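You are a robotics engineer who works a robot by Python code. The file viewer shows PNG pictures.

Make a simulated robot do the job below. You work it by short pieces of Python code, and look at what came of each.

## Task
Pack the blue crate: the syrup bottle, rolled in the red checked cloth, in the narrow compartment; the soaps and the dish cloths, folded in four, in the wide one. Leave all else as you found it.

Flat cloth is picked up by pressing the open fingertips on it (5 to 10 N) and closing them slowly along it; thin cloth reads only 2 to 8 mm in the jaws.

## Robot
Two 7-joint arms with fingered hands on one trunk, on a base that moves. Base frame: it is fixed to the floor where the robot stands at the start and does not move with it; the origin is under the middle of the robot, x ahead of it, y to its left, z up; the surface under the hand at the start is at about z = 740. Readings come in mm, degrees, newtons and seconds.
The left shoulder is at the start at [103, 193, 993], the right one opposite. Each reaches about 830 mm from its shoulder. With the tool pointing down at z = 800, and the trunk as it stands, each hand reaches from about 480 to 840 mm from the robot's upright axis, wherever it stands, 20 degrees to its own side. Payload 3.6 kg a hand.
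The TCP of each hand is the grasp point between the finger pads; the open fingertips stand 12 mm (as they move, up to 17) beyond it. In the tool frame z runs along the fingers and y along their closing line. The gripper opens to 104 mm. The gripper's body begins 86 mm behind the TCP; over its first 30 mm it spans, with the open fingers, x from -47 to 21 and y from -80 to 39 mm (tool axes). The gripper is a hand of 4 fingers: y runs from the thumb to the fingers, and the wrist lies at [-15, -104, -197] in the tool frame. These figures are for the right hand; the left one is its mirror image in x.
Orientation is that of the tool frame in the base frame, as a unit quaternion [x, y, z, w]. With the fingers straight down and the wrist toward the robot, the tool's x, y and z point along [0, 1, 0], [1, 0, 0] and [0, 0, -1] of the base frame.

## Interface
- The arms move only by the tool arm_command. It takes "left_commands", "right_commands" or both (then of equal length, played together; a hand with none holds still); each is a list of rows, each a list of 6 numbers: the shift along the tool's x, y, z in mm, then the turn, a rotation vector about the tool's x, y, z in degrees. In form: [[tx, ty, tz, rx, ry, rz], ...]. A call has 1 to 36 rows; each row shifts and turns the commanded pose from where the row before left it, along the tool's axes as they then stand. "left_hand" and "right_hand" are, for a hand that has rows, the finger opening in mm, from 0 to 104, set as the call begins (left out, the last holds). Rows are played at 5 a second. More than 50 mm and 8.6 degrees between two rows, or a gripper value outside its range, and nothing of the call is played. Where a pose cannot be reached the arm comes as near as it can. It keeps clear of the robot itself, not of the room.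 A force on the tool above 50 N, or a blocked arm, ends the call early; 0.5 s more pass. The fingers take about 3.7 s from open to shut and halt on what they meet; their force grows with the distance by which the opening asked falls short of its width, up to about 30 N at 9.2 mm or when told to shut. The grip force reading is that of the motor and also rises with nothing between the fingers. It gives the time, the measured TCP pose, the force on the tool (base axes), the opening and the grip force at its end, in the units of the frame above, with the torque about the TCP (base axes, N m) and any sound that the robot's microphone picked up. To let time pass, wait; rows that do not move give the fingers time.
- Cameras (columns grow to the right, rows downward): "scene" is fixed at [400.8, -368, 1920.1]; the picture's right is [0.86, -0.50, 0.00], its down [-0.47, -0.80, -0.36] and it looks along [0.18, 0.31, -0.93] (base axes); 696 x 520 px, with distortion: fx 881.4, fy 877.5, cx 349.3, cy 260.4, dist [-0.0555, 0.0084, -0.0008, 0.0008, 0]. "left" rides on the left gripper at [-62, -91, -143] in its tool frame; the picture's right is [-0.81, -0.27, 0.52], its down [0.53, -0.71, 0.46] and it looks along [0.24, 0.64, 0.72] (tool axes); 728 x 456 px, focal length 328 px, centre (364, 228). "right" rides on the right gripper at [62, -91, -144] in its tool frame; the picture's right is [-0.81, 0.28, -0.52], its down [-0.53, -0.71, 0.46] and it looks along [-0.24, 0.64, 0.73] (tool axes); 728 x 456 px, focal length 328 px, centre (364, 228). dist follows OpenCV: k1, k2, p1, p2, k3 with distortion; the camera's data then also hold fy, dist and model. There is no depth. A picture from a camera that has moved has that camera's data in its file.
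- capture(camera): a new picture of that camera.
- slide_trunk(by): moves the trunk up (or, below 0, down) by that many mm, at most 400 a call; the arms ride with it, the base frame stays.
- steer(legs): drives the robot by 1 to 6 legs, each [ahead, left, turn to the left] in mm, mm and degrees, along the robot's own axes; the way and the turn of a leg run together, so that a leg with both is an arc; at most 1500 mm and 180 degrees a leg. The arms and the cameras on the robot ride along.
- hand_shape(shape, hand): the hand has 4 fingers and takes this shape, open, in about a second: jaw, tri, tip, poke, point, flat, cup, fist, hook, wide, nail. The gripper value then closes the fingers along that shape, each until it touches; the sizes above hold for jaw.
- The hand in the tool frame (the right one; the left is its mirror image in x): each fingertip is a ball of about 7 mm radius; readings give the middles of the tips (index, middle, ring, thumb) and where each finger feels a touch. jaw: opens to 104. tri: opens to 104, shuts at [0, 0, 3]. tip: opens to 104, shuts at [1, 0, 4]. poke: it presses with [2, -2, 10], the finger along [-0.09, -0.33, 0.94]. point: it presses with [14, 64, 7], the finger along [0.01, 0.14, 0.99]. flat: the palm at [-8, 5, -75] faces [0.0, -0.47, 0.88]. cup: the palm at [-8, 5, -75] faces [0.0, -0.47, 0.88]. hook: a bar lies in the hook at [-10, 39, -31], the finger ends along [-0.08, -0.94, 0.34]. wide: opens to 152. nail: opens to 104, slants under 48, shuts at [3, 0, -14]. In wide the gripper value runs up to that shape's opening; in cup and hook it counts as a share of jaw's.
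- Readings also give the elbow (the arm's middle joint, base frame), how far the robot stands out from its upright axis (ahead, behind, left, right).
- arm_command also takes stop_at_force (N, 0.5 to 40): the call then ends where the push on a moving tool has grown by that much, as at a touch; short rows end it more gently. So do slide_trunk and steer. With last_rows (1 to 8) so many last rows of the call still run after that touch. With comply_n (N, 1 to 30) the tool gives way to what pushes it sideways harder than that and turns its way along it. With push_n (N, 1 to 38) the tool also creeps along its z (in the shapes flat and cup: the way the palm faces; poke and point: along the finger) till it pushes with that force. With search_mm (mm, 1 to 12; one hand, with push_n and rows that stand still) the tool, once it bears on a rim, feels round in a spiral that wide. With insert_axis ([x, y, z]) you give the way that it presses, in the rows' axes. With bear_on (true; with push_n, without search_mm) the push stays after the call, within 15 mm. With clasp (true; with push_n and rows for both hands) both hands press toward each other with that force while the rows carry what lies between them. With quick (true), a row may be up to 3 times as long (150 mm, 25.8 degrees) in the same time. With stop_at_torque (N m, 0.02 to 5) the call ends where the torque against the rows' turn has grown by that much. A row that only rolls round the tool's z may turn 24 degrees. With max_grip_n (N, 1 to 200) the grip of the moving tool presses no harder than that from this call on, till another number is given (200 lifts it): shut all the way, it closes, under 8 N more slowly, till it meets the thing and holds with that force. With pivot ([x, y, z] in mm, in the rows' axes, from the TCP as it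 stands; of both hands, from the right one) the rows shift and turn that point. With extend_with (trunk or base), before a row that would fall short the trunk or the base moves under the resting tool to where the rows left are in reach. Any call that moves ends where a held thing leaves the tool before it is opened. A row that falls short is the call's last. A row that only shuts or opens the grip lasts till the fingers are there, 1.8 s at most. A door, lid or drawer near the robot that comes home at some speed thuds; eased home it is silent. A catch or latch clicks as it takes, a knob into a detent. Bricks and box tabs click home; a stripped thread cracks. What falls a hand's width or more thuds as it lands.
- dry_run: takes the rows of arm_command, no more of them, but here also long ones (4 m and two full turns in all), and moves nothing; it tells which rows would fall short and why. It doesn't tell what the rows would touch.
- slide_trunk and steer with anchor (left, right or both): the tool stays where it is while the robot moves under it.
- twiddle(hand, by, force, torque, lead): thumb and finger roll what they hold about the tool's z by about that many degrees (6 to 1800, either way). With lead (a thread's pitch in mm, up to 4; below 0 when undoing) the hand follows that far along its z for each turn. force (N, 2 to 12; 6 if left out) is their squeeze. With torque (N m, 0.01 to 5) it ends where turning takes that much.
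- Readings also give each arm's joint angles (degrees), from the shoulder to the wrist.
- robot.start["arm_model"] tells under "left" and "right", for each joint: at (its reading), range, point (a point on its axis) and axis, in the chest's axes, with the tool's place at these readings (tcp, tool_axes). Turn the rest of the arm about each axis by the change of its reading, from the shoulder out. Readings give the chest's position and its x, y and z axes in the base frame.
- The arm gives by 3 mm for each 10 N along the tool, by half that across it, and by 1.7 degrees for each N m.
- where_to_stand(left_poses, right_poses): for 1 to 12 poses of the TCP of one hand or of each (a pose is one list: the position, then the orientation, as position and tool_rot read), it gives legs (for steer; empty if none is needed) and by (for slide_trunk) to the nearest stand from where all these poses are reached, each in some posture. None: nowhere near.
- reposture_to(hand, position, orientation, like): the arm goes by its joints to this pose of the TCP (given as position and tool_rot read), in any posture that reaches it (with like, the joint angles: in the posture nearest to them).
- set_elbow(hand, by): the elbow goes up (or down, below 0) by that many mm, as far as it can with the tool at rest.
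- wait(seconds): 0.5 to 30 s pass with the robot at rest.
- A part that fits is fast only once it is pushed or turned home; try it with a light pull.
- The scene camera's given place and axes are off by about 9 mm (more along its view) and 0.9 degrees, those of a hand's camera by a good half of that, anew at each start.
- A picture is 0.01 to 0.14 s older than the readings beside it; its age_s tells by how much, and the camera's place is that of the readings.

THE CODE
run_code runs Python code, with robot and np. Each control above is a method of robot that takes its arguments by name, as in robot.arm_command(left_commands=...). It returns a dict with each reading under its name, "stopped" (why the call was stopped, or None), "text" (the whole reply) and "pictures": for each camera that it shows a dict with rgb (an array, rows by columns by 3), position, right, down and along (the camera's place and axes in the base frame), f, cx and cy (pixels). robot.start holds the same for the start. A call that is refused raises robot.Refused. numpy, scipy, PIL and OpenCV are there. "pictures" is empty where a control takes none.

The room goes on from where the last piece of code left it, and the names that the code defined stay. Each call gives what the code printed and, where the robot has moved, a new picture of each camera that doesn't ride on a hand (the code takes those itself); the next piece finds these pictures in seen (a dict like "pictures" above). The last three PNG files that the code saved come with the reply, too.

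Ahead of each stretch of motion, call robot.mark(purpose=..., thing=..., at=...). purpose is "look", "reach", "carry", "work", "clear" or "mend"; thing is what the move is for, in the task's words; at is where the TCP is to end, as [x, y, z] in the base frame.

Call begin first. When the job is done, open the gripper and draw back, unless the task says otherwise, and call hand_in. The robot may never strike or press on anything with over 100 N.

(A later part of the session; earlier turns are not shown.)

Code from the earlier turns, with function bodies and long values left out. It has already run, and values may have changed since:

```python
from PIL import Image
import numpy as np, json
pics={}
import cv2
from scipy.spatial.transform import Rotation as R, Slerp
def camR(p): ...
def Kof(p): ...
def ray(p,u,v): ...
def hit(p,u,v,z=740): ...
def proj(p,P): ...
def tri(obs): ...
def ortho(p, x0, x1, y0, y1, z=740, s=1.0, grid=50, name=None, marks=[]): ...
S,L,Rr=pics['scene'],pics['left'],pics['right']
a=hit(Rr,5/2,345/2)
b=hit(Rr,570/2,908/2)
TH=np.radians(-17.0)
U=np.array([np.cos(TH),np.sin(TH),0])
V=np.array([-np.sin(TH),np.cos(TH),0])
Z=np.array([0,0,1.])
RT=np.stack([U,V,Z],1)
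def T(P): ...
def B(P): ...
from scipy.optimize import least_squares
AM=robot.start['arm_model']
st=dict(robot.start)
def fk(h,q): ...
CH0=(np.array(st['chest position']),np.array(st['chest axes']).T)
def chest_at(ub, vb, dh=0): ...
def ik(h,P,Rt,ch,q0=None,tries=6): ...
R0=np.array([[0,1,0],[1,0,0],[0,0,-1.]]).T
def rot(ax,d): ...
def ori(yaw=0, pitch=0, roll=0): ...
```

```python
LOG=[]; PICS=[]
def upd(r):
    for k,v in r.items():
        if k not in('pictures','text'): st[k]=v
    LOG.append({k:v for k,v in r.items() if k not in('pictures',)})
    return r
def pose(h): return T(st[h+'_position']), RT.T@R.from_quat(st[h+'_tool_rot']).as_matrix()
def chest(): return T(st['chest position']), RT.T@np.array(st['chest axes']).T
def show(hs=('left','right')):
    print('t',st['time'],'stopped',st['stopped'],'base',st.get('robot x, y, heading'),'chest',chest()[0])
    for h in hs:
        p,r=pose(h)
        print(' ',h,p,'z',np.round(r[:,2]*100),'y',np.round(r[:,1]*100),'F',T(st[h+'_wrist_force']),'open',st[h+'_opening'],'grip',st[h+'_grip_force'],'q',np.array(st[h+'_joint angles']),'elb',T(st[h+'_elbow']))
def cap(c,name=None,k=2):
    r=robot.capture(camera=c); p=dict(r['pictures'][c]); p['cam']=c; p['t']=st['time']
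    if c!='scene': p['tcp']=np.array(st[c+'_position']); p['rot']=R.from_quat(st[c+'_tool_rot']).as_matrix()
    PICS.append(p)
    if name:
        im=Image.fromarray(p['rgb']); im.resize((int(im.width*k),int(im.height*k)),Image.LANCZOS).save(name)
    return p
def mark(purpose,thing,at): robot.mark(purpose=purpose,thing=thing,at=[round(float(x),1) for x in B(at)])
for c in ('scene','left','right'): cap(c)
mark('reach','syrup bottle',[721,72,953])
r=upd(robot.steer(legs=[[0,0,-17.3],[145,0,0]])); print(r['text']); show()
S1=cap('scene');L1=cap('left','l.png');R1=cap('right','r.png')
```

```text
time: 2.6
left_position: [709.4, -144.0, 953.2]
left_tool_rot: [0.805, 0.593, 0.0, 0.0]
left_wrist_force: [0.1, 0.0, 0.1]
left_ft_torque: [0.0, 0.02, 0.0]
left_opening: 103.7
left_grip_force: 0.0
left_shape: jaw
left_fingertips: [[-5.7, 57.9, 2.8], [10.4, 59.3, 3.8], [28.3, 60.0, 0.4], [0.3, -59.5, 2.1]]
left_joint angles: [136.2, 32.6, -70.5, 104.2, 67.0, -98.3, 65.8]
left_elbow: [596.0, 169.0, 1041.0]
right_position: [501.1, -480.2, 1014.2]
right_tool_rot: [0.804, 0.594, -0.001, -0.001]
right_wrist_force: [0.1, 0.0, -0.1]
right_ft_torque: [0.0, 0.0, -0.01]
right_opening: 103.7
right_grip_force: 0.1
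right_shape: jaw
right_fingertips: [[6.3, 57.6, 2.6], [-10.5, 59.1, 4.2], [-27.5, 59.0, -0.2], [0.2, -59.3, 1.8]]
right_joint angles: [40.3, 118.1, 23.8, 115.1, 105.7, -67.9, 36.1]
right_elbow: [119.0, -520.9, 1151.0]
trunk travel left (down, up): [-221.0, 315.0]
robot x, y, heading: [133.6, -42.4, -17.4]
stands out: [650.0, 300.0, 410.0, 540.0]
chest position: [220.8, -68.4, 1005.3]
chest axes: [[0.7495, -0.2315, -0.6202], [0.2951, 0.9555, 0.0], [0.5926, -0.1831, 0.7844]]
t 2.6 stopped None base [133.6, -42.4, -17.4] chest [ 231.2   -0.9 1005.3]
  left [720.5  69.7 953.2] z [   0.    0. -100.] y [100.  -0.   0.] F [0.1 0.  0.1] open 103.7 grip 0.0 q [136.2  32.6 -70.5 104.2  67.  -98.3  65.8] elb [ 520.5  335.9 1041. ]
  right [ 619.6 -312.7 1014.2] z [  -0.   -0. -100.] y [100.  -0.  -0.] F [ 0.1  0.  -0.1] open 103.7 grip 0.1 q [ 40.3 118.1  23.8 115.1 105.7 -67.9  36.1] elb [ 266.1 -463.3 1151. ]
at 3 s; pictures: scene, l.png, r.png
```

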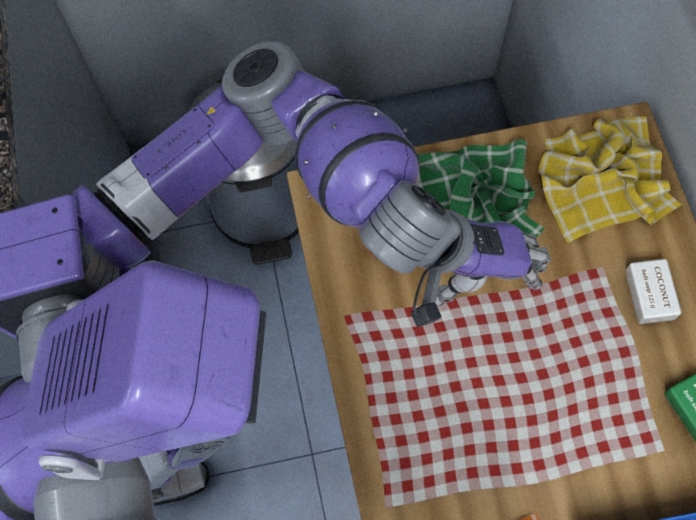

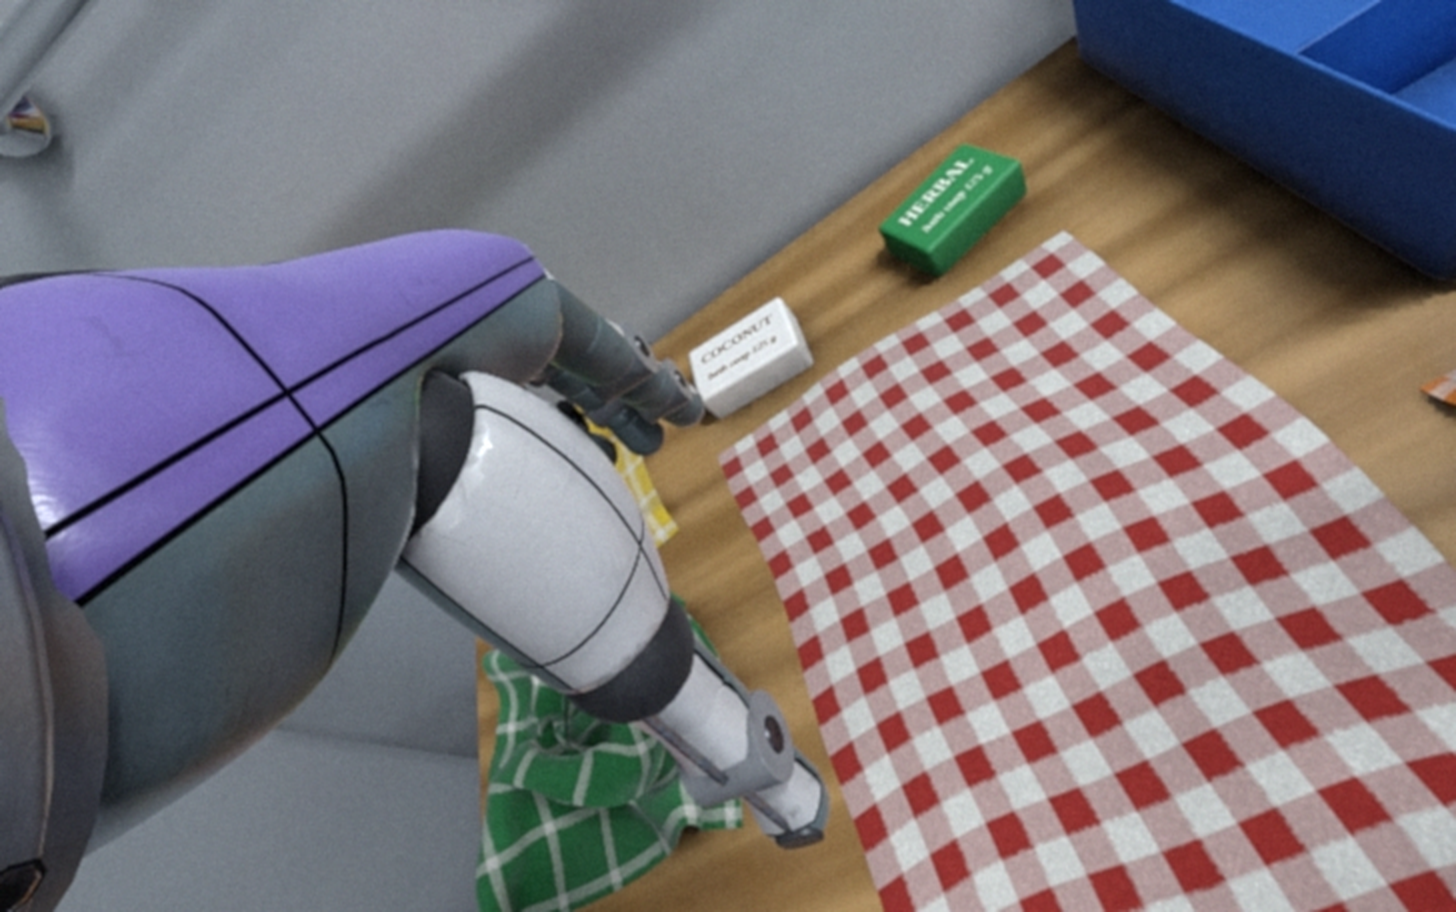

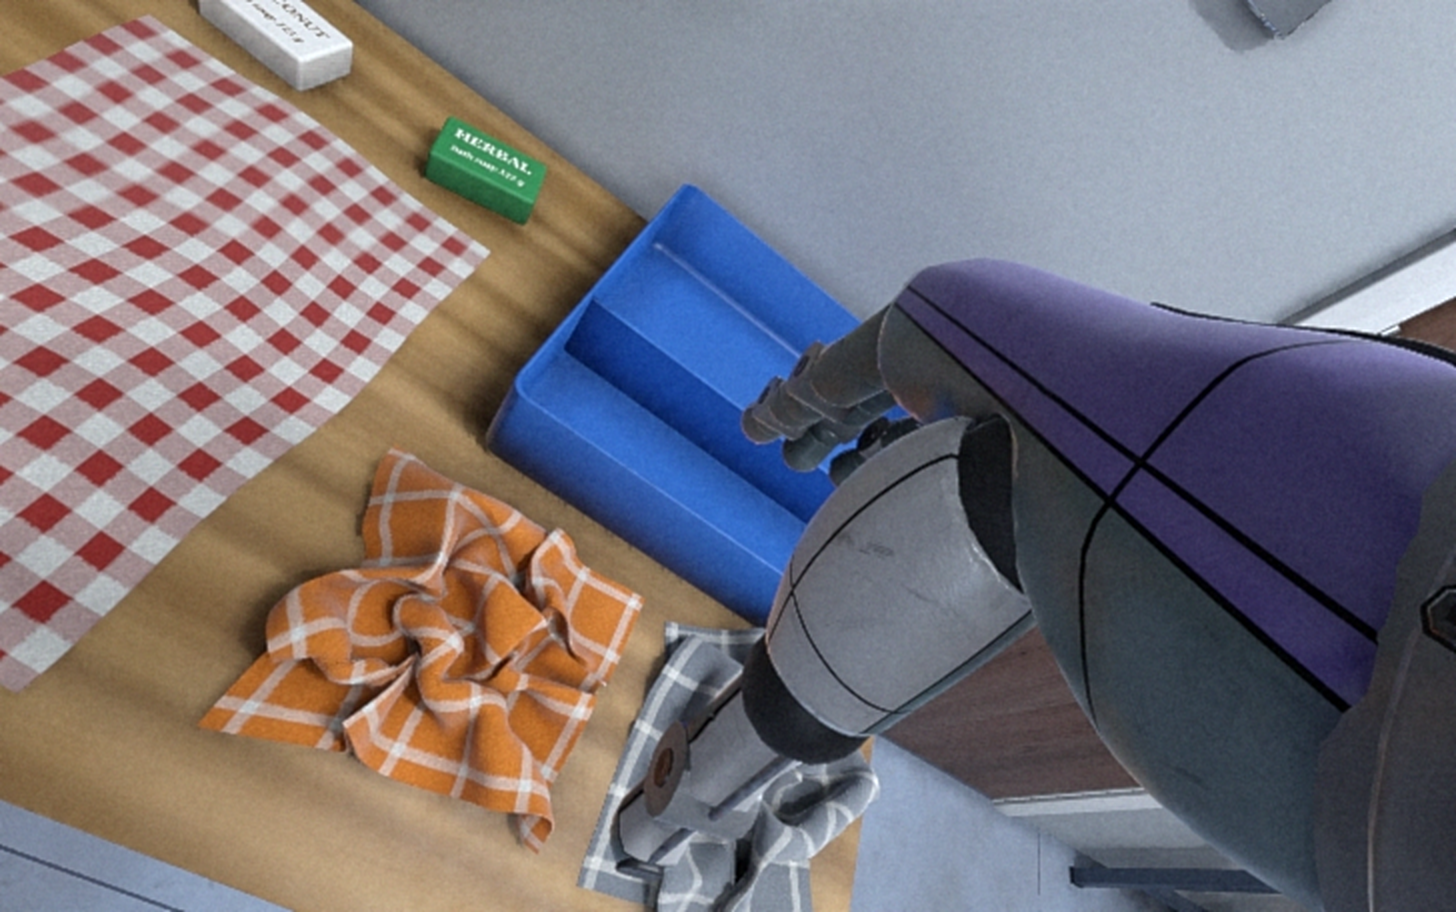

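```python
from scipy import ndimage as ndi
def redblobs(p,amin=12):
    im=cv2.resize(p['rgb'],None,fx=2,fy=2,interpolation=cv2.INTER_CUBIC).astype(float)
    im=cv2.GaussianBlur(im,(0,0),1.0)
    r,g,b=im[...,0],im[...,1],im[...,2]
    m=(g/(r+1)<0.52)&(b/(r+1)<0.6)&(r>70)&(np.abs(g-b)<22)
    m=ndi.binary_opening(m,iterations=1)
    lab,n=ndi.label(m); out=[]
    for i,s in enumerate(ndi.find_objects(lab)):
        mm=lab[s]==i+1; a=mm.sum()
        if a<amin*4 or s[0].start<2 or s[1].start<2 or s[0].stop>m.shape[0]-2 or s[1].stop>m.shape[1]-2: continue
        yy,xx=np.nonzero(mm); u=(xx+s[1].start+.5)/2-.5; v=(yy+s[0].start+.5)/2-.5
        cu,cv_=u.mean(),v.mean()
        P0=hit(p,cu,cv_);J=np.linalg.norm(np.cross(hit(p,cu+1,cv_)-P0,hit(p,cu,cv_+1)-P0))
        A=a/4*J
        if 220<A<520: out.append((cu,cv_))
    return np.array(out)
ref=redblobs(S1); refP=np.array([hit(S1,*x,741) for x in ref]); print(len(ref))
def assoc(p,pairs):
    bl=redblobs(p); P=np.array([hit(p,*x,741) for x in bl])
    off=np.mean([hit(S1,a[0],a[1],741)-hit(p,b[0],b[1],741) for a,b in pairs],0) if pairs else np.zeros(3)
    Q=P+off
    for it in range(6):
        D=np.linalg.norm(Q[:,None]-refP[None],axis=2); j=D.argmin(1); ok=D.min(1)<(16 if it<3 else 5)
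        A=np.linalg.lstsq(np.c_[P[ok,:2],np.ones(ok.sum())],refP[j[ok]],rcond=None)[0]; Q=np.c_[P[:,:2],np.ones(len(P))]@A
    print(p['cam'],len(bl),ok.sum(),off,D.min(1)[ok].mean())
    return bl[ok],j[ok]
L0,R0p=PICS[1],PICS[2]
NL=(689/2,631/2);FL=(1203/2,535/2);FR=(1327/2,901/2)
OBS=[(S1,ref,np.arange(len(ref)),0)]
OBS.append((L0,*assoc(L0,[(NL,(1126/2,609/2)),(FL,(965/2,129/2))]),0))
OBS.append((R0p,*assoc(R0p,[(NL,(113/2,333/2)),(FL,(580/2,180/2))]),0))
OBS.append((L1,*assoc(L1,[(FL,(719/2,457/2)),(FR,(1066/2,231/2))]),1))
OBS.append((R1,*assoc(R1,[(FL,(150/2,14/2)),(FR,(490/2,252/2))]),1))
def corr(p,x,bx=None):
    q=dict(p); C=camR(p)
    C2=R.from_rotvec(np.radians(x[3:6])).as_matrix()@C; pos=np.array(p['position'])+C.T@x[:3]
    if bx is not None:
        Rz=rot([0,0,1],bx[2]); c=B([145,0,0]); pos=c+Rz@(pos-c)+[bx[0],bx[1],0]; C2=C2@Rz.T
    q['position']=pos;q['right'],q['down'],q['along']=C2; return q
CI={'scene':0,'left':1,'right':2}
def bundle(OBS,nst=1,bs=(1.5,1.5,.15)):
    n=len(ref)
    def f(x):
        cams=x[:18].reshape(3,6); z=x[18]; bx=x[19:19+3*nst].reshape(-1,3); P=np.c_[x[19+3*nst:].reshape(n,2),np.full(n,z)]
        res=[(cams[0]/[5,5,8,.55,.55,.55]),(cams[1]/[3,3,3,.3,.3,.3]),(cams[2]/[3,3,3,.3,.3,.3]),[(z-741)/4],(bx/bs).ravel()]
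        for p,uv,j,s in OBS:
            q=corr(p,cams[CI[p['cam']]],bx[s-1] if s else None)
            res.append(((proj(q,P[j])-uv)/0.8).ravel())
        return np.concatenate(res)
    x0=np.r_[np.zeros(18),741,np.zeros(3*nst),refP[:,:2].ravel()]
    s=least_squares(f,x0); x=s.x
    with np.printoptions(precision=2): print(x[:18].reshape(3,6),x[18],x[19:19+3*nst],'rms',np.sqrt(np.mean(s.fun[19+3*nst:]**2))*.8)
    return x
xb=bundle(OBS); CAL=xb[:18].reshape(3,6)
xb2=bundle(OBS,bs=(10,10,1))
```

```text
0
Traceback (most recent call last):
  File "code6", line 32, in <module>
    OBS.append((L0,*assoc(L0,[(NL,(1126/2,609/2)),(FL,(965/2,129/2))]),0))
                    ~~~~~^^^^^^^^^^^^^^^^^^^^^^^^^^^^^^^^^^^^^^^^^^^^^
  File "code6", line 25, in assoc
    D=np.linalg.norm(Q[:,None]-refP[None],axis=2); j=D.argmin(1); ok=D.min(1)<(16 if it<3 else 5)
                     ~~~~~~~~~^~~~~~~~~~~
ValueError: operands could not be broadcast together with shapes (1,1,3) (1,0)
at 3 s; pictures: none, as the robot has not moved
```

```python
print(S1['rgb'].dtype,S1['rgb'][316:324,346:356].reshape(-1,3)[::6])
print(hit(S1,300,300,741),hit(S1,301,300,741),hit(S1,300.,301.,741))
print(L1['rgb'][298:304,708:712].reshape(-1,3)[::6], R1['rgb'][298:304,18:22].reshape(-1,3)[::6])
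```

```text
uint8 [[111  44  35]
 [154 127 128]
 [118  39  38]
 [144 124 125]
 [107  37  38]
 [111  40  33]
 [146  99 102]
 [121  39  38]
 [151 126 127]
 [114  38  36]
 [115  56  42]
 [113  60  57]
 [110  42  38]
 [156 136 135]]
[541.    9.6 741. ] [542.3   8.9 741. ] [540.3   8.3 741. ]
[[133  67  66]
 [145  91  91]
 [131  42  43]
 [128  44  44]] [[115  35  33]
 [125  42  41]
 [115  33  33]
 [117  39  37]]
at 3 s; pictures: none, as the robot has not moved
```

```python
p=S1
im=cv2.resize(p['rgb'],None,fx=2,fy=2,interpolation=cv2.INTER_CUBIC).astype(float)
im=cv2.GaussianBlur(im,(0,0),1.0)
r_,g_,b_=im[...,0],im[...,1],im[...,2]
m=(g_/(r_+1)<0.52)&(b_/(r_+1)<0.6)&(r_>70)&(np.abs(g_-b_)<22)
m=ndi.binary_opening(m,iterations=1)
lab,n=ndi.label(m); print(n,np.bincount(lab.ravel())[1:60])
Image.fromarray((m*255).astype(np.uint8)).save('m.png')
```

```text
116 [284 288 280 292 169 297 311 281 293 288 239 282 180 297 297 300 318 303 298 302 193 292 287 303 302 293 325 311 308 323 310 312 200 305 312 302 296 315 315
 324 322 317 325 325 328 211 324 318 318 316 332 327 328 331 318 336 333 337 211]
at 3 s; pictures: m.png
```

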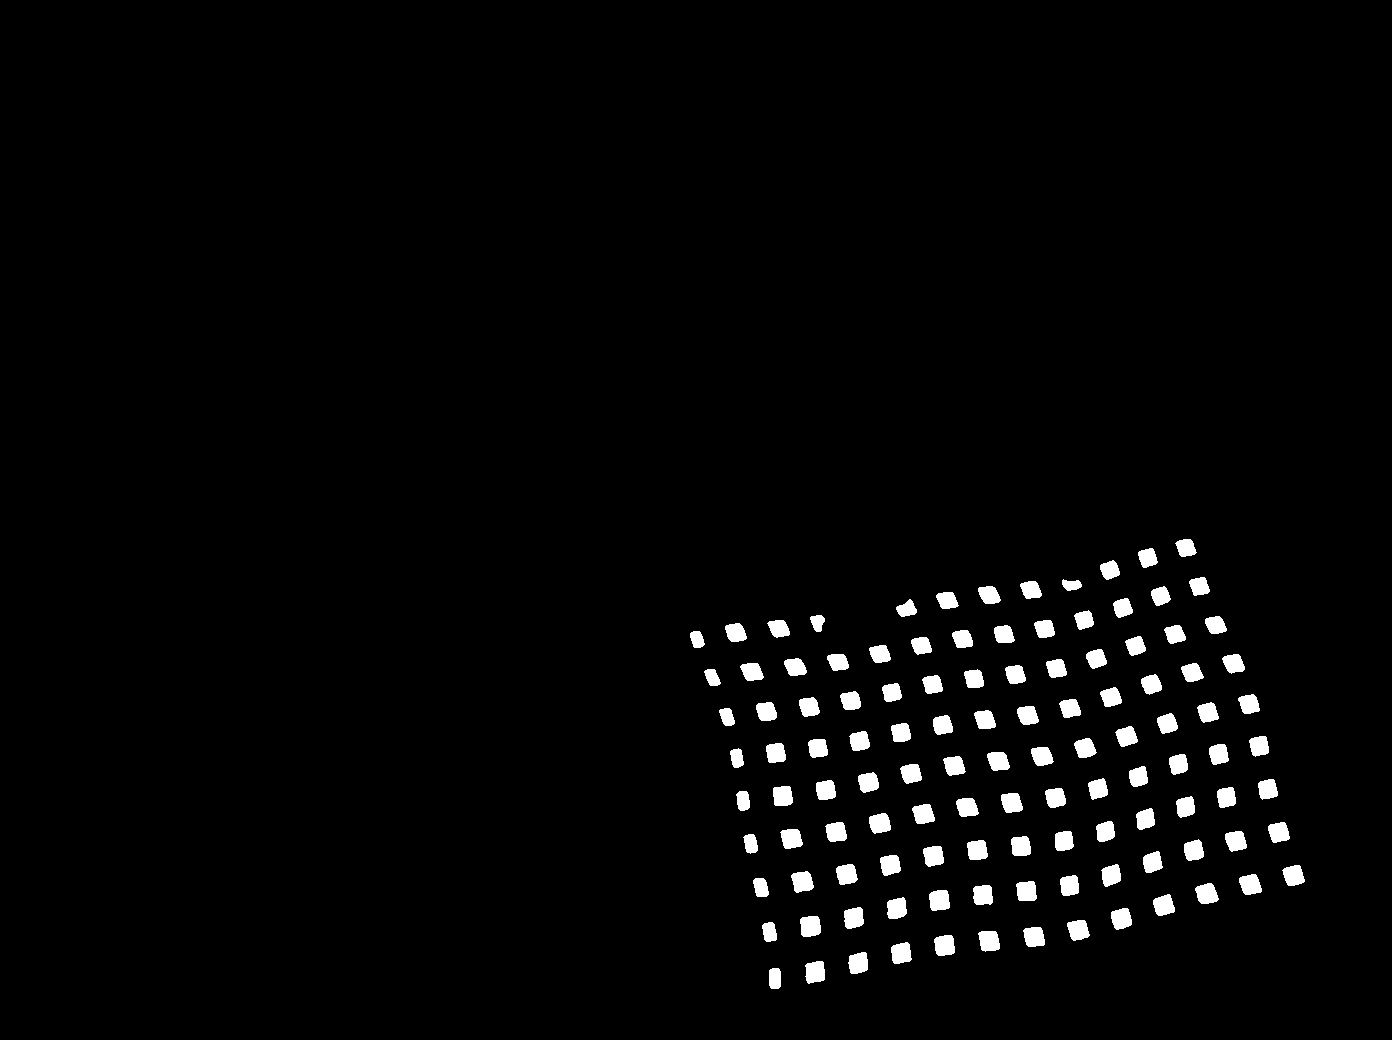

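```python
def redblobs(p,amin=10):
    im=cv2.resize(p['rgb'],None,fx=2,fy=2,interpolation=cv2.INTER_CUBIC).astype(float)
    im=cv2.GaussianBlur(im,(0,0),1.0)
    r,g,b=im[...,0],im[...,1],im[...,2]
    m=(g/(r+1)<0.55)&(b/(r+1)<0.62)&(r>70)&(np.abs(g-b)<18)
    m=ndi.binary_opening(m,iterations=1)
    lab,n=ndi.label(m); out=[]
    for i,s in enumerate(ndi.find_objects(lab)):
        mm=lab[s]==i+1; a=mm.sum()
        if a<amin*4 or s[0].start<2 or s[1].start<2 or s[0].stop>m.shape[0]-2 or s[1].stop>m.shape[1]-2: continue
        yy,xx=np.nonzero(mm); u=(xx+s[1].start+.5)/2; v=(yy+s[0].start+.5)/2
        cu,cv_=u.mean(),v.mean()
        P0=hit(p,cu,cv_);J=np.linalg.norm(np.cross(hit(p,cu+1,cv_)-P0,hit(p,cu,cv_+1)-P0))
        A=a/4*J
        if 95<A<260: out.append((cu-.5,cv_-.5))
    return np.array(out)
ref=redblobs(S1); refP=np.array([hit(S1,*x,741) for x in ref]); print(len(ref))
def assoc(p,pairs):
    bl=redblobs(p); P=np.array([hit(p,*x,741) for x in bl])
    a=np.array([complex(*hit(S1,*a,741)[:2]) for a,b in pairs]); b=np.array([complex(*hit(p,*b,741)[:2]) for a,b in pairs])
    k=(a[1]-a[0])/(b[1]-b[0]); z=(P[:,0]+1j*P[:,1]-b[0])*k+a[0]
    Q=np.c_[z.real,z.imag,P[:,2]]
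    for it in range(8):
        D=np.linalg.norm(Q[:,None]-refP[None],axis=2); j=D.argmin(1); ok=D.min(1)<(11 if it<4 else 4)
        A=np.linalg.lstsq(np.c_[P[ok,:2],np.ones(ok.sum())],refP[j[ok]],rcond=None)[0]; Q=np.c_[P[:,:2],np.ones(len(P))]@A
    print(p['cam'],len(bl),ok.sum(),a-b,D.min(1)[ok].mean())
    return bl[ok],j[ok]
OBS=[(S1,ref,np.arange(len(ref)),0)]
OBS.append((L0,*assoc(L0,[(NL,(1126/2,609/2)),(FL,(965/2,129/2))]),0))
OBS.append((R0p,*assoc(R0p,[(NL,(113/2,333/2)),(FL,(580/2,180/2))]),0))
OBS.append((L1,*assoc(L1,[(FL,(719/2,457/2)),(FR,(1066/2,231/2))]),1))
OBS.append((R1,*assoc(R1,[(FL,(150/2,14/2)),(FR,(490/2,252/2))]),1))
def corr(p,x,bx=None):
    q=dict(p); C=camR(p)
    C2=R.from_rotvec(np.radians(x[3:6])).as_matrix()@C; pos=np.array(p['position'])+C.T@x[:3]
    if bx is not None:
        Rz=rot([0,0,1],bx[2]); c=B([145,0,0]); pos=c+Rz@(pos-c)+[bx[0],bx[1],0]; C2=C2@Rz.T
    q['position']=pos;q['right'],q['down'],q['along']=C2; return q
CI={'scene':0,'left':1,'right':2}
def bundle(OBS,nst=1,bs=(1.5,1.5,.15)):
    n=len(ref)
    def f(x):
        cams=x[:18].reshape(3,6); z=x[18]; bx=x[19:19+3*nst].reshape(-1,3); P=np.c_[x[19+3*nst:].reshape(n,2),np.full(n,z)]
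        res=[(cams[0]/[5,5,8,.55,.55,.55]),(cams[1]/[3,3,3,.3,.3,.3]),(cams[2]/[3,3,3,.3,.3,.3]),[(z-741)/4],(bx/bs).ravel()]
        for p,uv,j,s in OBS:
            q=corr(p,cams[CI[p['cam']]],bx[s-1] if s else None)
            res.append(((proj(q,P[j])-uv)/0.8).ravel())
        return np.concatenate(res)
    x0=np.r_[np.zeros(18),741,np.zeros(3*nst),refP[:,:2].ravel()]
    s=least_squares(f,x0,x_scale='jac',diff_step=None); x=s.x
    with np.printoptions(precision=2): print(x[:18].reshape(3,6),x[18],x[19:19+3*nst],'rms',np.sqrt(np.mean(s.fun[19+3*nst:]**2))*.8)
    return x
xb=bundle(OBS); CAL=xb[:18].reshape(3,6)
xb2=bundle(OBS,bs=(10,10,1))
```

```text
116
left 62 61 [  1.2-13.3j -16.5-11.6j] 0.28655428007771805
right 98 97 [  4.7-23.5j -15.2-23.4j] 0.3832890193029002
left 91 90 [-9.7-15.9j -8.3 -5.5j] 0.17993337634463696
right 72 72 [-14.6-27.6j  -8.4-17.6j] 0.35366928767948447
[[ -1.51   1.52 -13.88  -0.65   0.54   0.41]
 [  1.83   4.23   1.06   0.08   0.02  -0.27]
 [  1.45  -1.51   3.14   0.41  -0.04   0.19]] 746.1051953253758 [-0.69  0.44 -0.01] rms 0.12451534478795129
[[ -1.63   1.56 -11.9   -0.66   0.54   0.38]
 [  1.72   4.17   1.15   0.07   0.01  -0.29]
 [  0.87  -1.95   3.26   0.41  -0.05   0.16]] 746.892100221341 [-1.05  0.93 -0.02] rms 0.12428473863494241
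at 3 s; pictures: none, as the robot has not moved
```

```python
ZT=745.
def tc(p):
    q=corr(p,CAL[CI[p['cam']]])
    for k in ('position','right','down','along'): q[k]=T(q[k])
    return q
def look(c,name=None,k=2): return tc(cap(c,name,k))
S0,L0c,R0c=[tc(x) for x in PICS[:3]]; S1c,L1c,R1c=tc(S1),tc(L1),tc(R1)
print('cap top',tri([(S0,769/2,364/2),(L0c,722/2,315/2)]))
def crop(p,box,k,name,pts=[],lines=[]):
    x0,y0,x1,y1=box
    im=cv2.resize(p['rgb'][y0:y1,x0:x1],None,fx=k,fy=k,interpolation=cv2.INTER_CUBIC)
    f=lambda uv:(int(round((uv[0]-x0+.5)*k-.5)),int(round((uv[1]-y0+.5)*k-.5)))
    for ln in lines:
        uv=proj(p,ln)
        for a,b in zip(uv[:-1],uv[1:]):
            if abs(a).max()<5000 and abs(b).max()<5000: cv2.line(im,f(a),f(b),(0,255,255),1,cv2.LINE_AA)
    for P in pts:
        uv=proj(p,P)[0]
        if abs(uv).max()<5000: cv2.drawMarker(im,f(uv),(255,0,255),cv2.MARKER_CROSS,12,1)
    if name: Image.fromarray(im).save(name)
    return im
def circ(c,r): 
    a=np.linspace(0,2*np.pi,40); return np.c_[c[0]+r*np.cos(a),c[1]+r*np.sin(a),np.full(40,c[2])]
X=tri([(S0,769/2,364/2),(L0c,722/2,315/2)])[0]
ls=[circ([X[0],X[1],z],27) for z in (ZT,790,835,865)]+[circ(X,14)]
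a=crop(S0,(340,160,430,270),6,None,lines=ls);b=crop(L0c,(330,130,490,295),4,None,lines=ls);c=crop(R0c,(0,0,120,110),6,None,lines=ls)
Image.fromarray(np.hstack([a,b,c])).save('b.png')
ortho(R1c,500,1120,-650,0,z=ZT,s=1.6,name='o_r.png')
ortho(S1c,500,1120,-250,400,z=ZT,s=1.6,name='o_s.png')
print('rim near-left',tri([(R1c,517/2,385/2),(L1c,1456/2,150/2)]))
print('divider left top',tri([(R1c,592/2,298/2),(L1c,1299/2,53/2)]))
```

```text
cap top (array([636.2, 241.6, 940.9]), [array([0.2, 0.4]), array([-0.7,  0.1])])
rim near-left (array([ 794.6, -223.1,  810.4]), [array([ 1.9, -2.2]), array([2.4, 4.1])])
divider left top (array([ 879.5, -229.6,  822.2]), [array([-0.3,  0.4]), array([-0.3, -0.6])])
at 3 s; pictures: b.png, o_r.png, o_s.png
```

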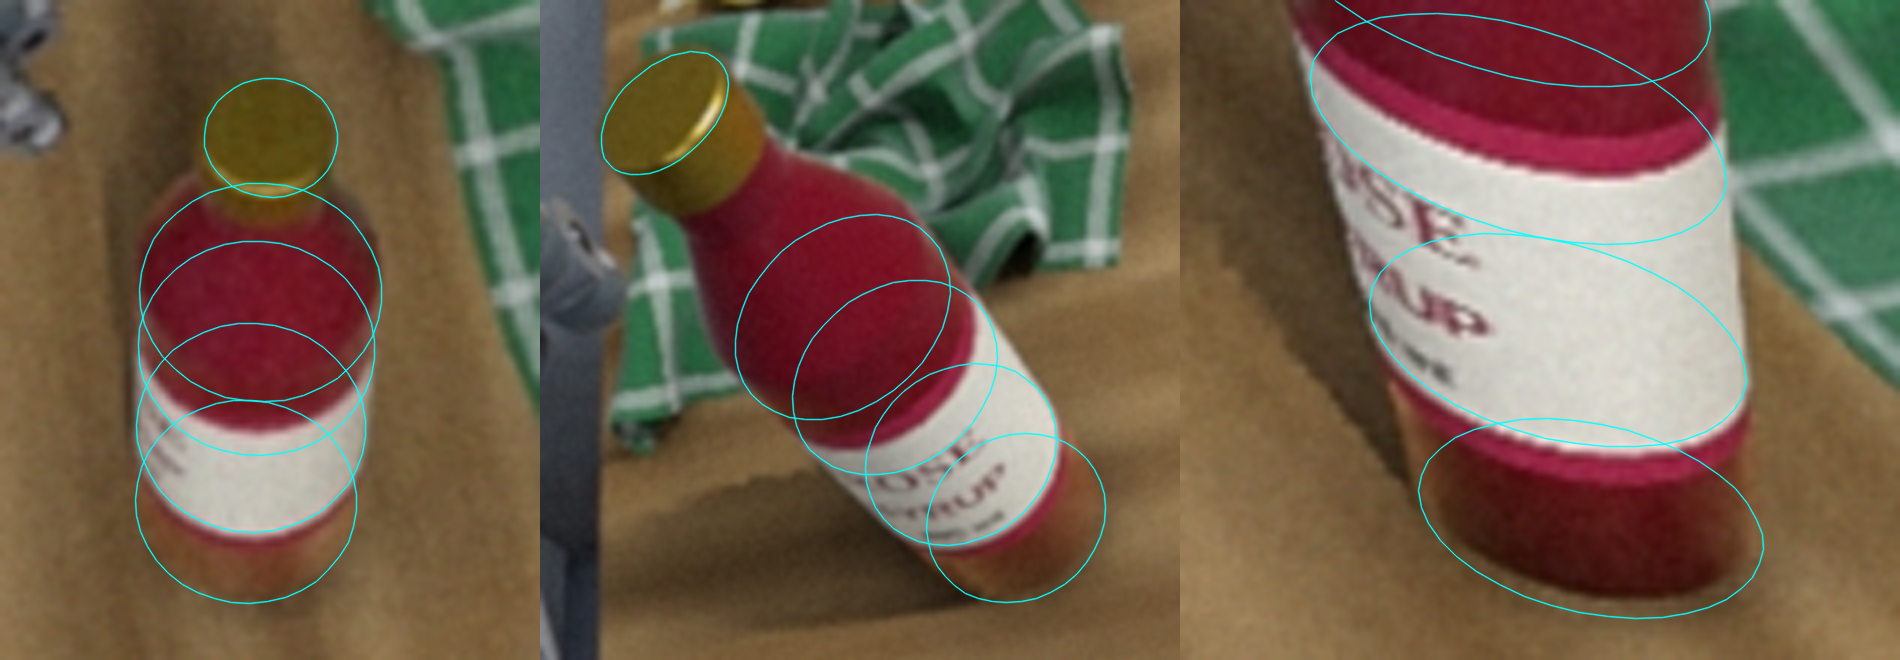

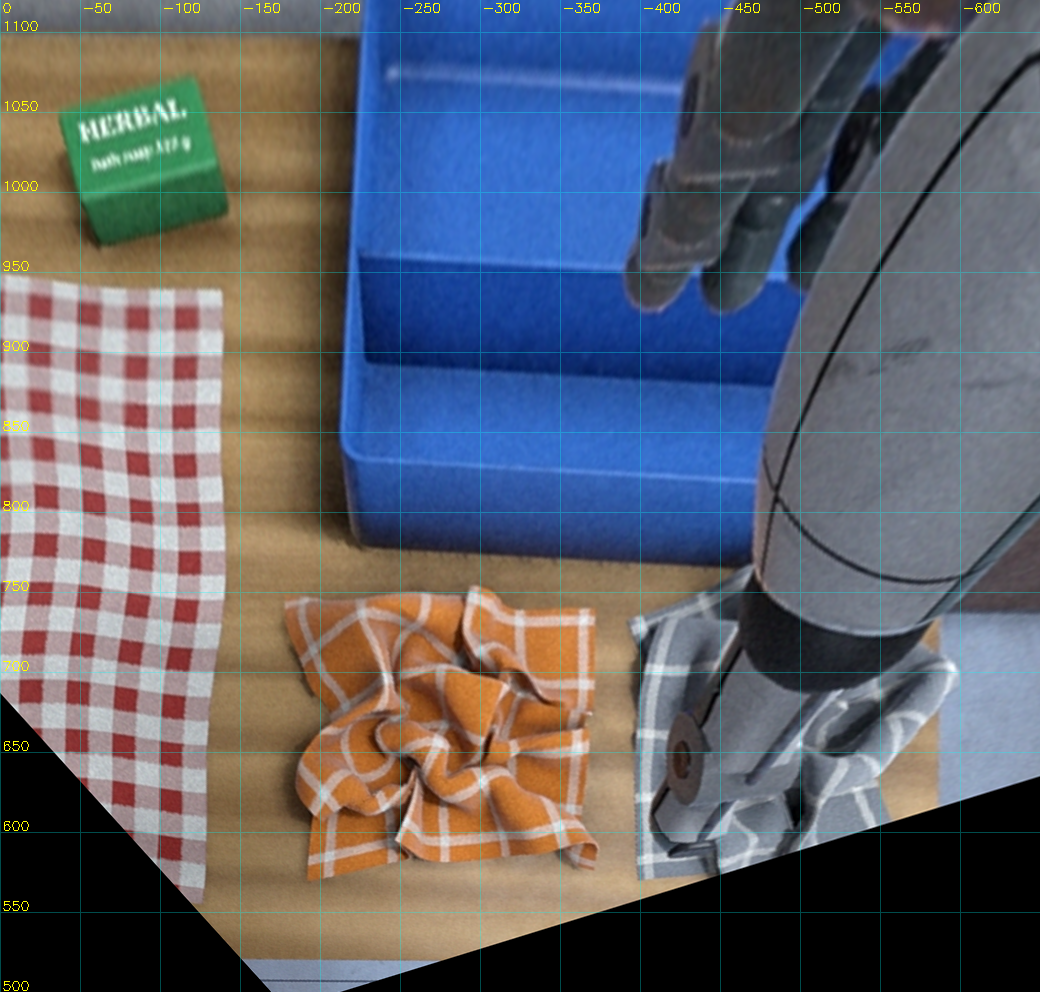

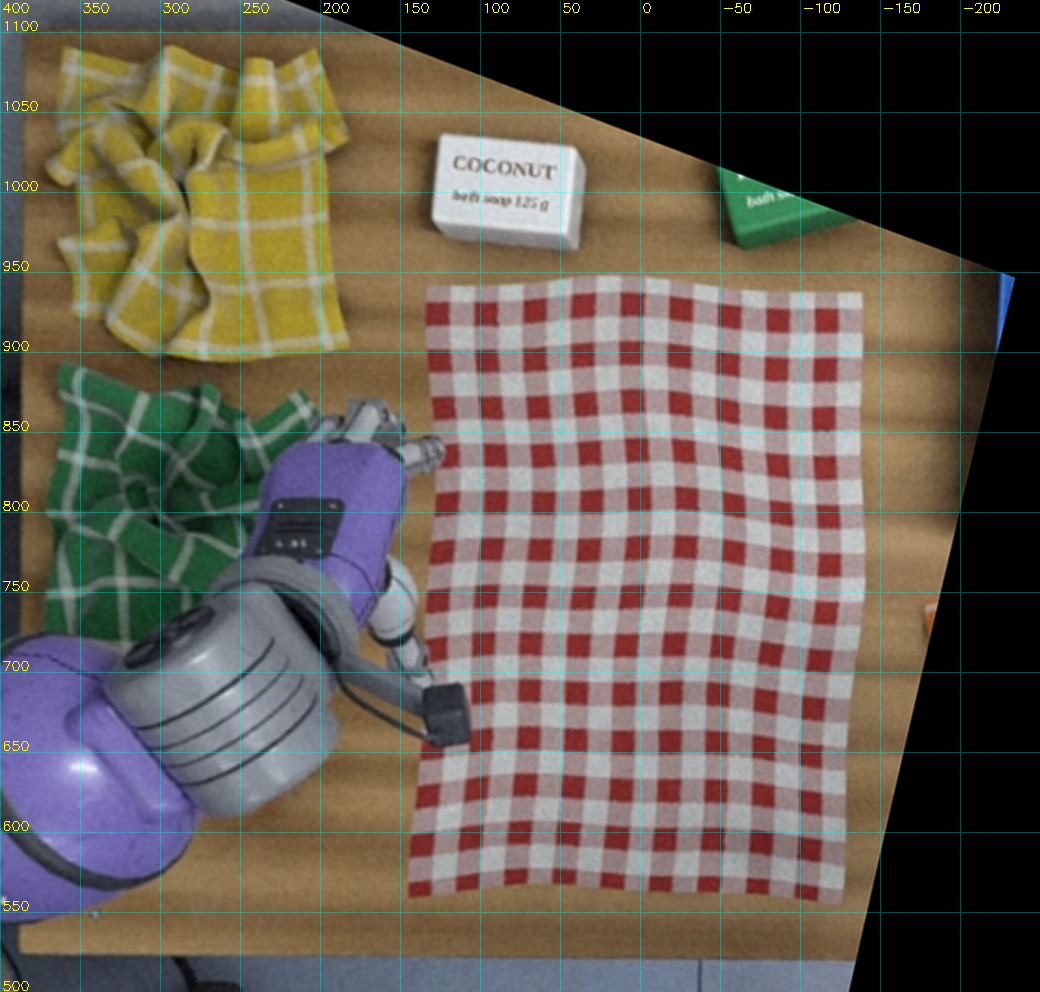

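```python
from scipy.interpolate import CubicSpline, PchipInterpolator
def angle(Ra,Rb): return np.degrees(np.linalg.norm(R.from_matrix(Ra.T@Rb).as_rotvec()))
def dense(wps,kind='pchip',N=400):
    P=np.array([w[0] for w in wps],float); Rs=[w[1] for w in wps]
    d=[max(np.linalg.norm(P[i+1]-P[i]),4*angle(Rs[i],Rs[i+1]),1e-3) for i in range(len(P)-1)]
    s=np.r_[0,np.cumsum(d)]
    Q=R.from_matrix(np.array(Rs)).as_quat()
    for i in range(1,len(Q)):
        if Q[i]@Q[i-1]<0: Q[i]*=-1
    t=np.linspace(0,s[-1],N)
    if kind=='lin': F=lambda Y:np.stack([np.interp(t,s,Y[:,k]) for k in range(Y.shape[1])],1)
    else: F=lambda Y:PchipInterpolator(s,Y)(t)
    return F(P),R.from_quat(F(Q))
def prof(n,ein=2,eout=2):
    v=np.ones(n)
    for i in range(min(ein,n)): v[i]=min(v[i],(i+1)/(ein+1))
    for i in range(min(eout,n)): v[-1-i]=min(v[-1-i],(i+1)/(eout+1))
    return np.cumsum(v)/v.sum(), v.sum()
def cost(D,step,astep):
    P,Q=D; dp=np.linalg.norm(np.diff(P,axis=0),axis=1); da=np.degrees((Q[:-1].inv()*Q[1:]).magnitude())
    return np.r_[0,np.cumsum(np.maximum(np.maximum(dp/step,da/astep),1e-9))]
def sample(D,c,fr):
    P,Q=D; idx=np.interp(fr*c[-1],c,np.arange(len(c)))
    Ps=np.stack([np.interp(idx,np.arange(len(c)),P[:,k]) for k in range(3)],1)
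    Qs=Slerp(np.arange(len(c)),Q)(idx).as_matrix()
    return list(zip(Ps,Qs))
def plan(left=None,right=None,step=40,astep=7.5,kind='pchip',ein=2,eout=2,n=None,start=None):
    Ds={h:dense([start[h] if start else pose(h)]+list(w),kind) for h,w in (('left',left),('right',right)) if w}
    cs={h:cost(D,step,astep) for h,D in Ds.items()}; need=max(c[-1] for c in cs.values())
    if n is None:
        n=1
        while prof(n,ein,eout)[1]<need: n+=1
    fr=prof(n,ein,eout)[0]
    return {h:sample(Ds[h],cs[h],fr) for h in Ds}
def rows(h,poses,p0=None):
    p,r=p0 if p0 is not None else pose(h); out=[]
    for P,Q in poses:
        out.append([float(x) for x in np.r_[r.T@(P-p),np.degrees(R.from_matrix(r.T@Q).as_rotvec())]]); p,r=np.array(P,float),Q
    return out
def dry(pl):
    r=robot.dry_run(**{h+'_commands':rows(h,v) for h,v in pl.items()}); print('DRY',len(list(pl.values())[0]),r['text']); return r
def run(pl,lh=None,rh=None,quiet=False,**kw):
    a={h+'_commands':rows(h,v) for h,v in pl.items()}
    if lh is not None: a['left_hand']=lh
    if rh is not None: a['right_hand']=rh
    r=upd(robot.arm_command(**a,**kw))
    extra=[l for l in r['text'].split('\n') if not any(l.startswith(k) for k in ('time','left_position','left_tool','left_wrist_force:','left_ft','left_open','left_grip','left_shape','left_fingertips','left_joint','left_elbow','right_position','right_tool','right_wrist_force:','right_ft','right_open','right_grip','right_shape','right_fingertips','right_joint','right_elbow','trunk','robot x','stands','chest'))]
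    if extra: print('>>',' | '.join(extra))
    if not quiet: show(list(pl))
    return r
def still(hs,n): return {h:[pose(h)]*n for h in hs}
BX=np.array([636.2,241.6])
pl=plan(left=[([662,165,975],ori(0,0,-28)),([636,235,955],ori(0,0,-62)),([636,238,900],ori(0,0,-88))],ein=2,eout=1)
for P,Q in pl['left']: print(P,np.round(Q[:,2]*100))
dry(pl)
pl2=plan(left=[([662,165,975],ori(0,0,-28)),([636,235,955],ori(0,0,-62)),([636,238,900],ori(0,0,-88)),([636,236,835],ori(0,0,-90))])
dry(pl2)
```

```text
[714.3  78.9 956.4] [  -0.   -4. -100.]
[702.4  96.8 962.1] [ -0. -12. -99.]
[685.9 122.1 969. ] [ -0. -24. -97.]
[672.1 145.2 973.5] [ -0. -36. -93.]
[661.8 165.4 975. ] [  0. -47. -88.]
[653.8 184.8 973.8] [  0. -58. -82.]
[646.6 203.5 970.6] [  0. -67. -74.]
[640.8 219.6 966. ] [  0. -76. -65.]
[637.1 230.9 960.3] [  0. -83. -55.]
[636.  235.3 953.6] [  0. -89. -45.]
[636.  236.6 942.7] [  0. -94. -34.]
[636.  237.5 927.4] [  0. -98. -22.]
[636.  237.9 909.5] [   0. -100.  -10.]
[636. 238. 900.] [   0. -100.   -3.]
DRY 14 every row is in reach
left fingertips at the last pose, as now bent (base frame): [[732.0, 22.0, 906.0], [733.0, 21.0, 889.0], [735.0, 25.0, 872.0], [620.0, 57.0, 900.0]]
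DRY 16 every row is in reach
left fingertips at the last pose, as now bent (base frame): [[731.0, 20.0, 841.0], [732.0, 19.0, 824.0], [734.0, 22.0, 807.0], [620.0, 55.0, 835.0]]
at 3 s; pictures: scene
```

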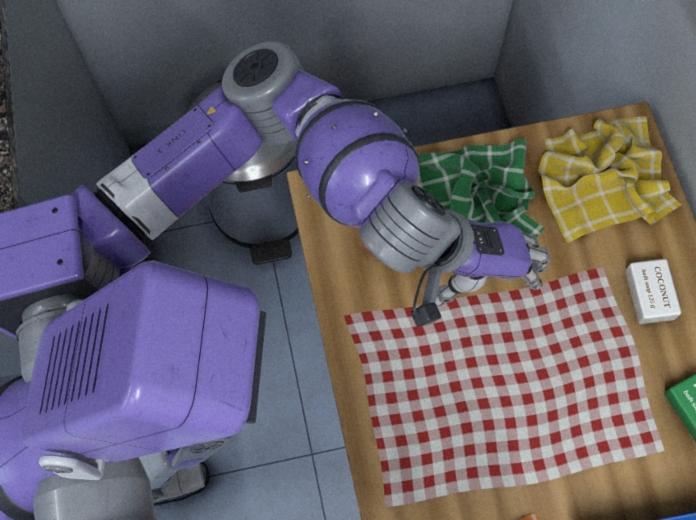

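```python
mark('reach','syrup bottle',[636,236,835])
r=run(pl2)
Lc=look('left','l.png'); Rc=look('right')
```

```text
>> left joints allow a turn about the tool's z of: [110.0, -150.0]
t 6.9 stopped None base [136.5, -42.9, -17.5] chest [ 231.2   -0.8 1005.3]
  left [635.5 235.4 834.5] z [   0. -100.   -0.] y [100.   0.   0.] F [-1.1 -0.6 -0.3] open 103.7 grip 0.2 q [ 32.7  37.9  18.8 105.6 118.7 -59.2  21. ] elb [251.8 390.7 751. ]
at 7 s; pictures: scene, l.png
```

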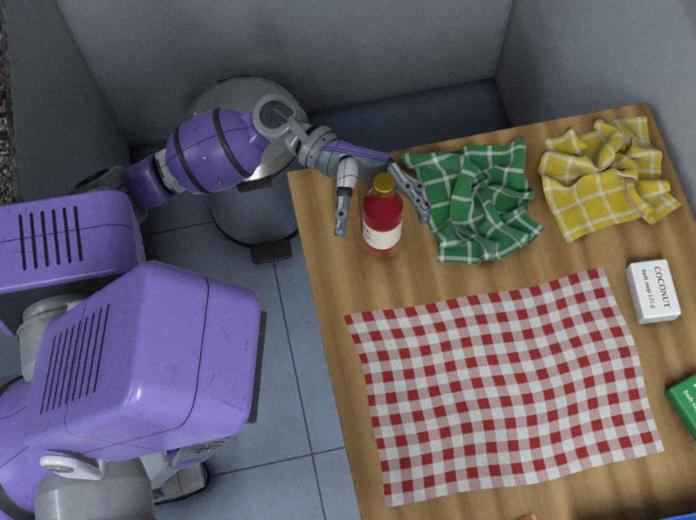

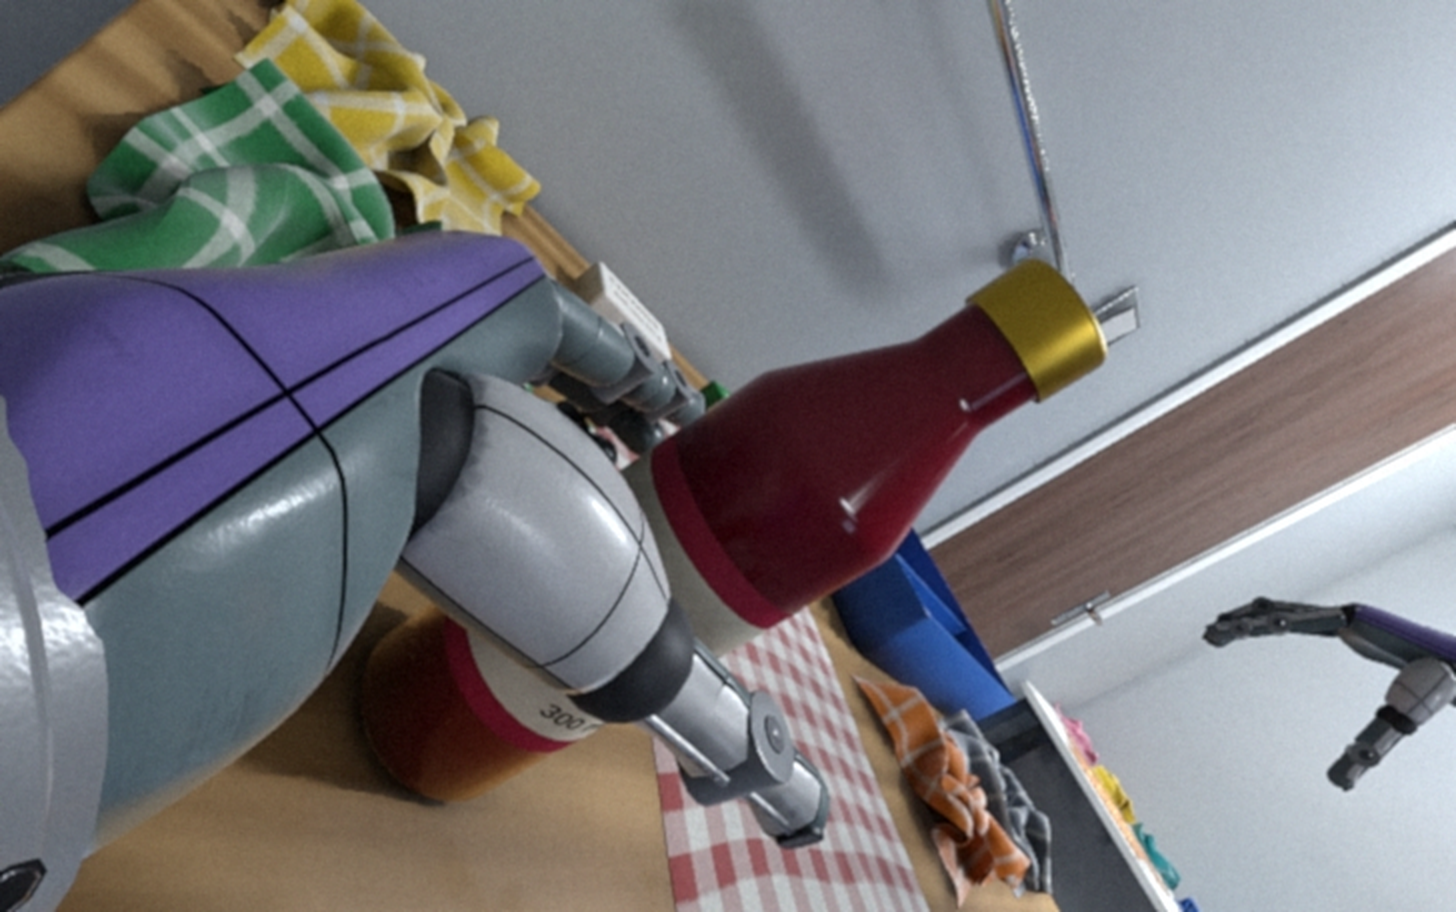

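```python
ps=[look('left') for i in range(6)]
avg=dict(ps[0]); avg['rgb']=np.mean([p['rgb'] for p in ps],0).astype(np.uint8)
crop(avg,(470,320,640,456),8,'a.png')
for u,v in [(1025,682),(1065,735),(1110,790),(1155,860),(1190,905)]:
    r_=ray(avg,u/2,v/2); print(avg['position'],np.round(r_*100),hit(avg,u/2,v/2,745),hit(avg,u/2,v/2,800))
crop(R1c,(400,300,728,456),4,'b.png')
ls=[circ([636.2,241.6,z],27.3) for z in (ZT,790,835,880)]+[circ([636.2,241.6,941],14)]
crop(avg,(150,100,600,456),2.5,'c.png',lines=ls)
```

```text
[541.2 374.9 895.6] [ 24. -97.  -6.] [ 1168.2 -2157.7   745. ] [  939.3 -1233.1   800. ]
[541.2 374.9 895.6] [ 17. -98.  -5.] [ 1039.3 -2549.4   745. ] [  857.4 -1481.8   800. ]
[541.2 374.9 895.6] [ 10. -99.  -4.] [  903.3 -3329.9   745. ] [  771.1 -1977.3   800. ]
[541.2 374.9 895.6] [   2. -100.   -4.] [  619.7 -3390.6   745. ] [  591.  -2015.9   800. ]
[541.2 374.9 895.6] [  -3. -100.   -3.] [  429. -4034.   745.] [  469.9 -2424.4   800. ]
at 7 s; pictures: a.png, b.png, c.png
```

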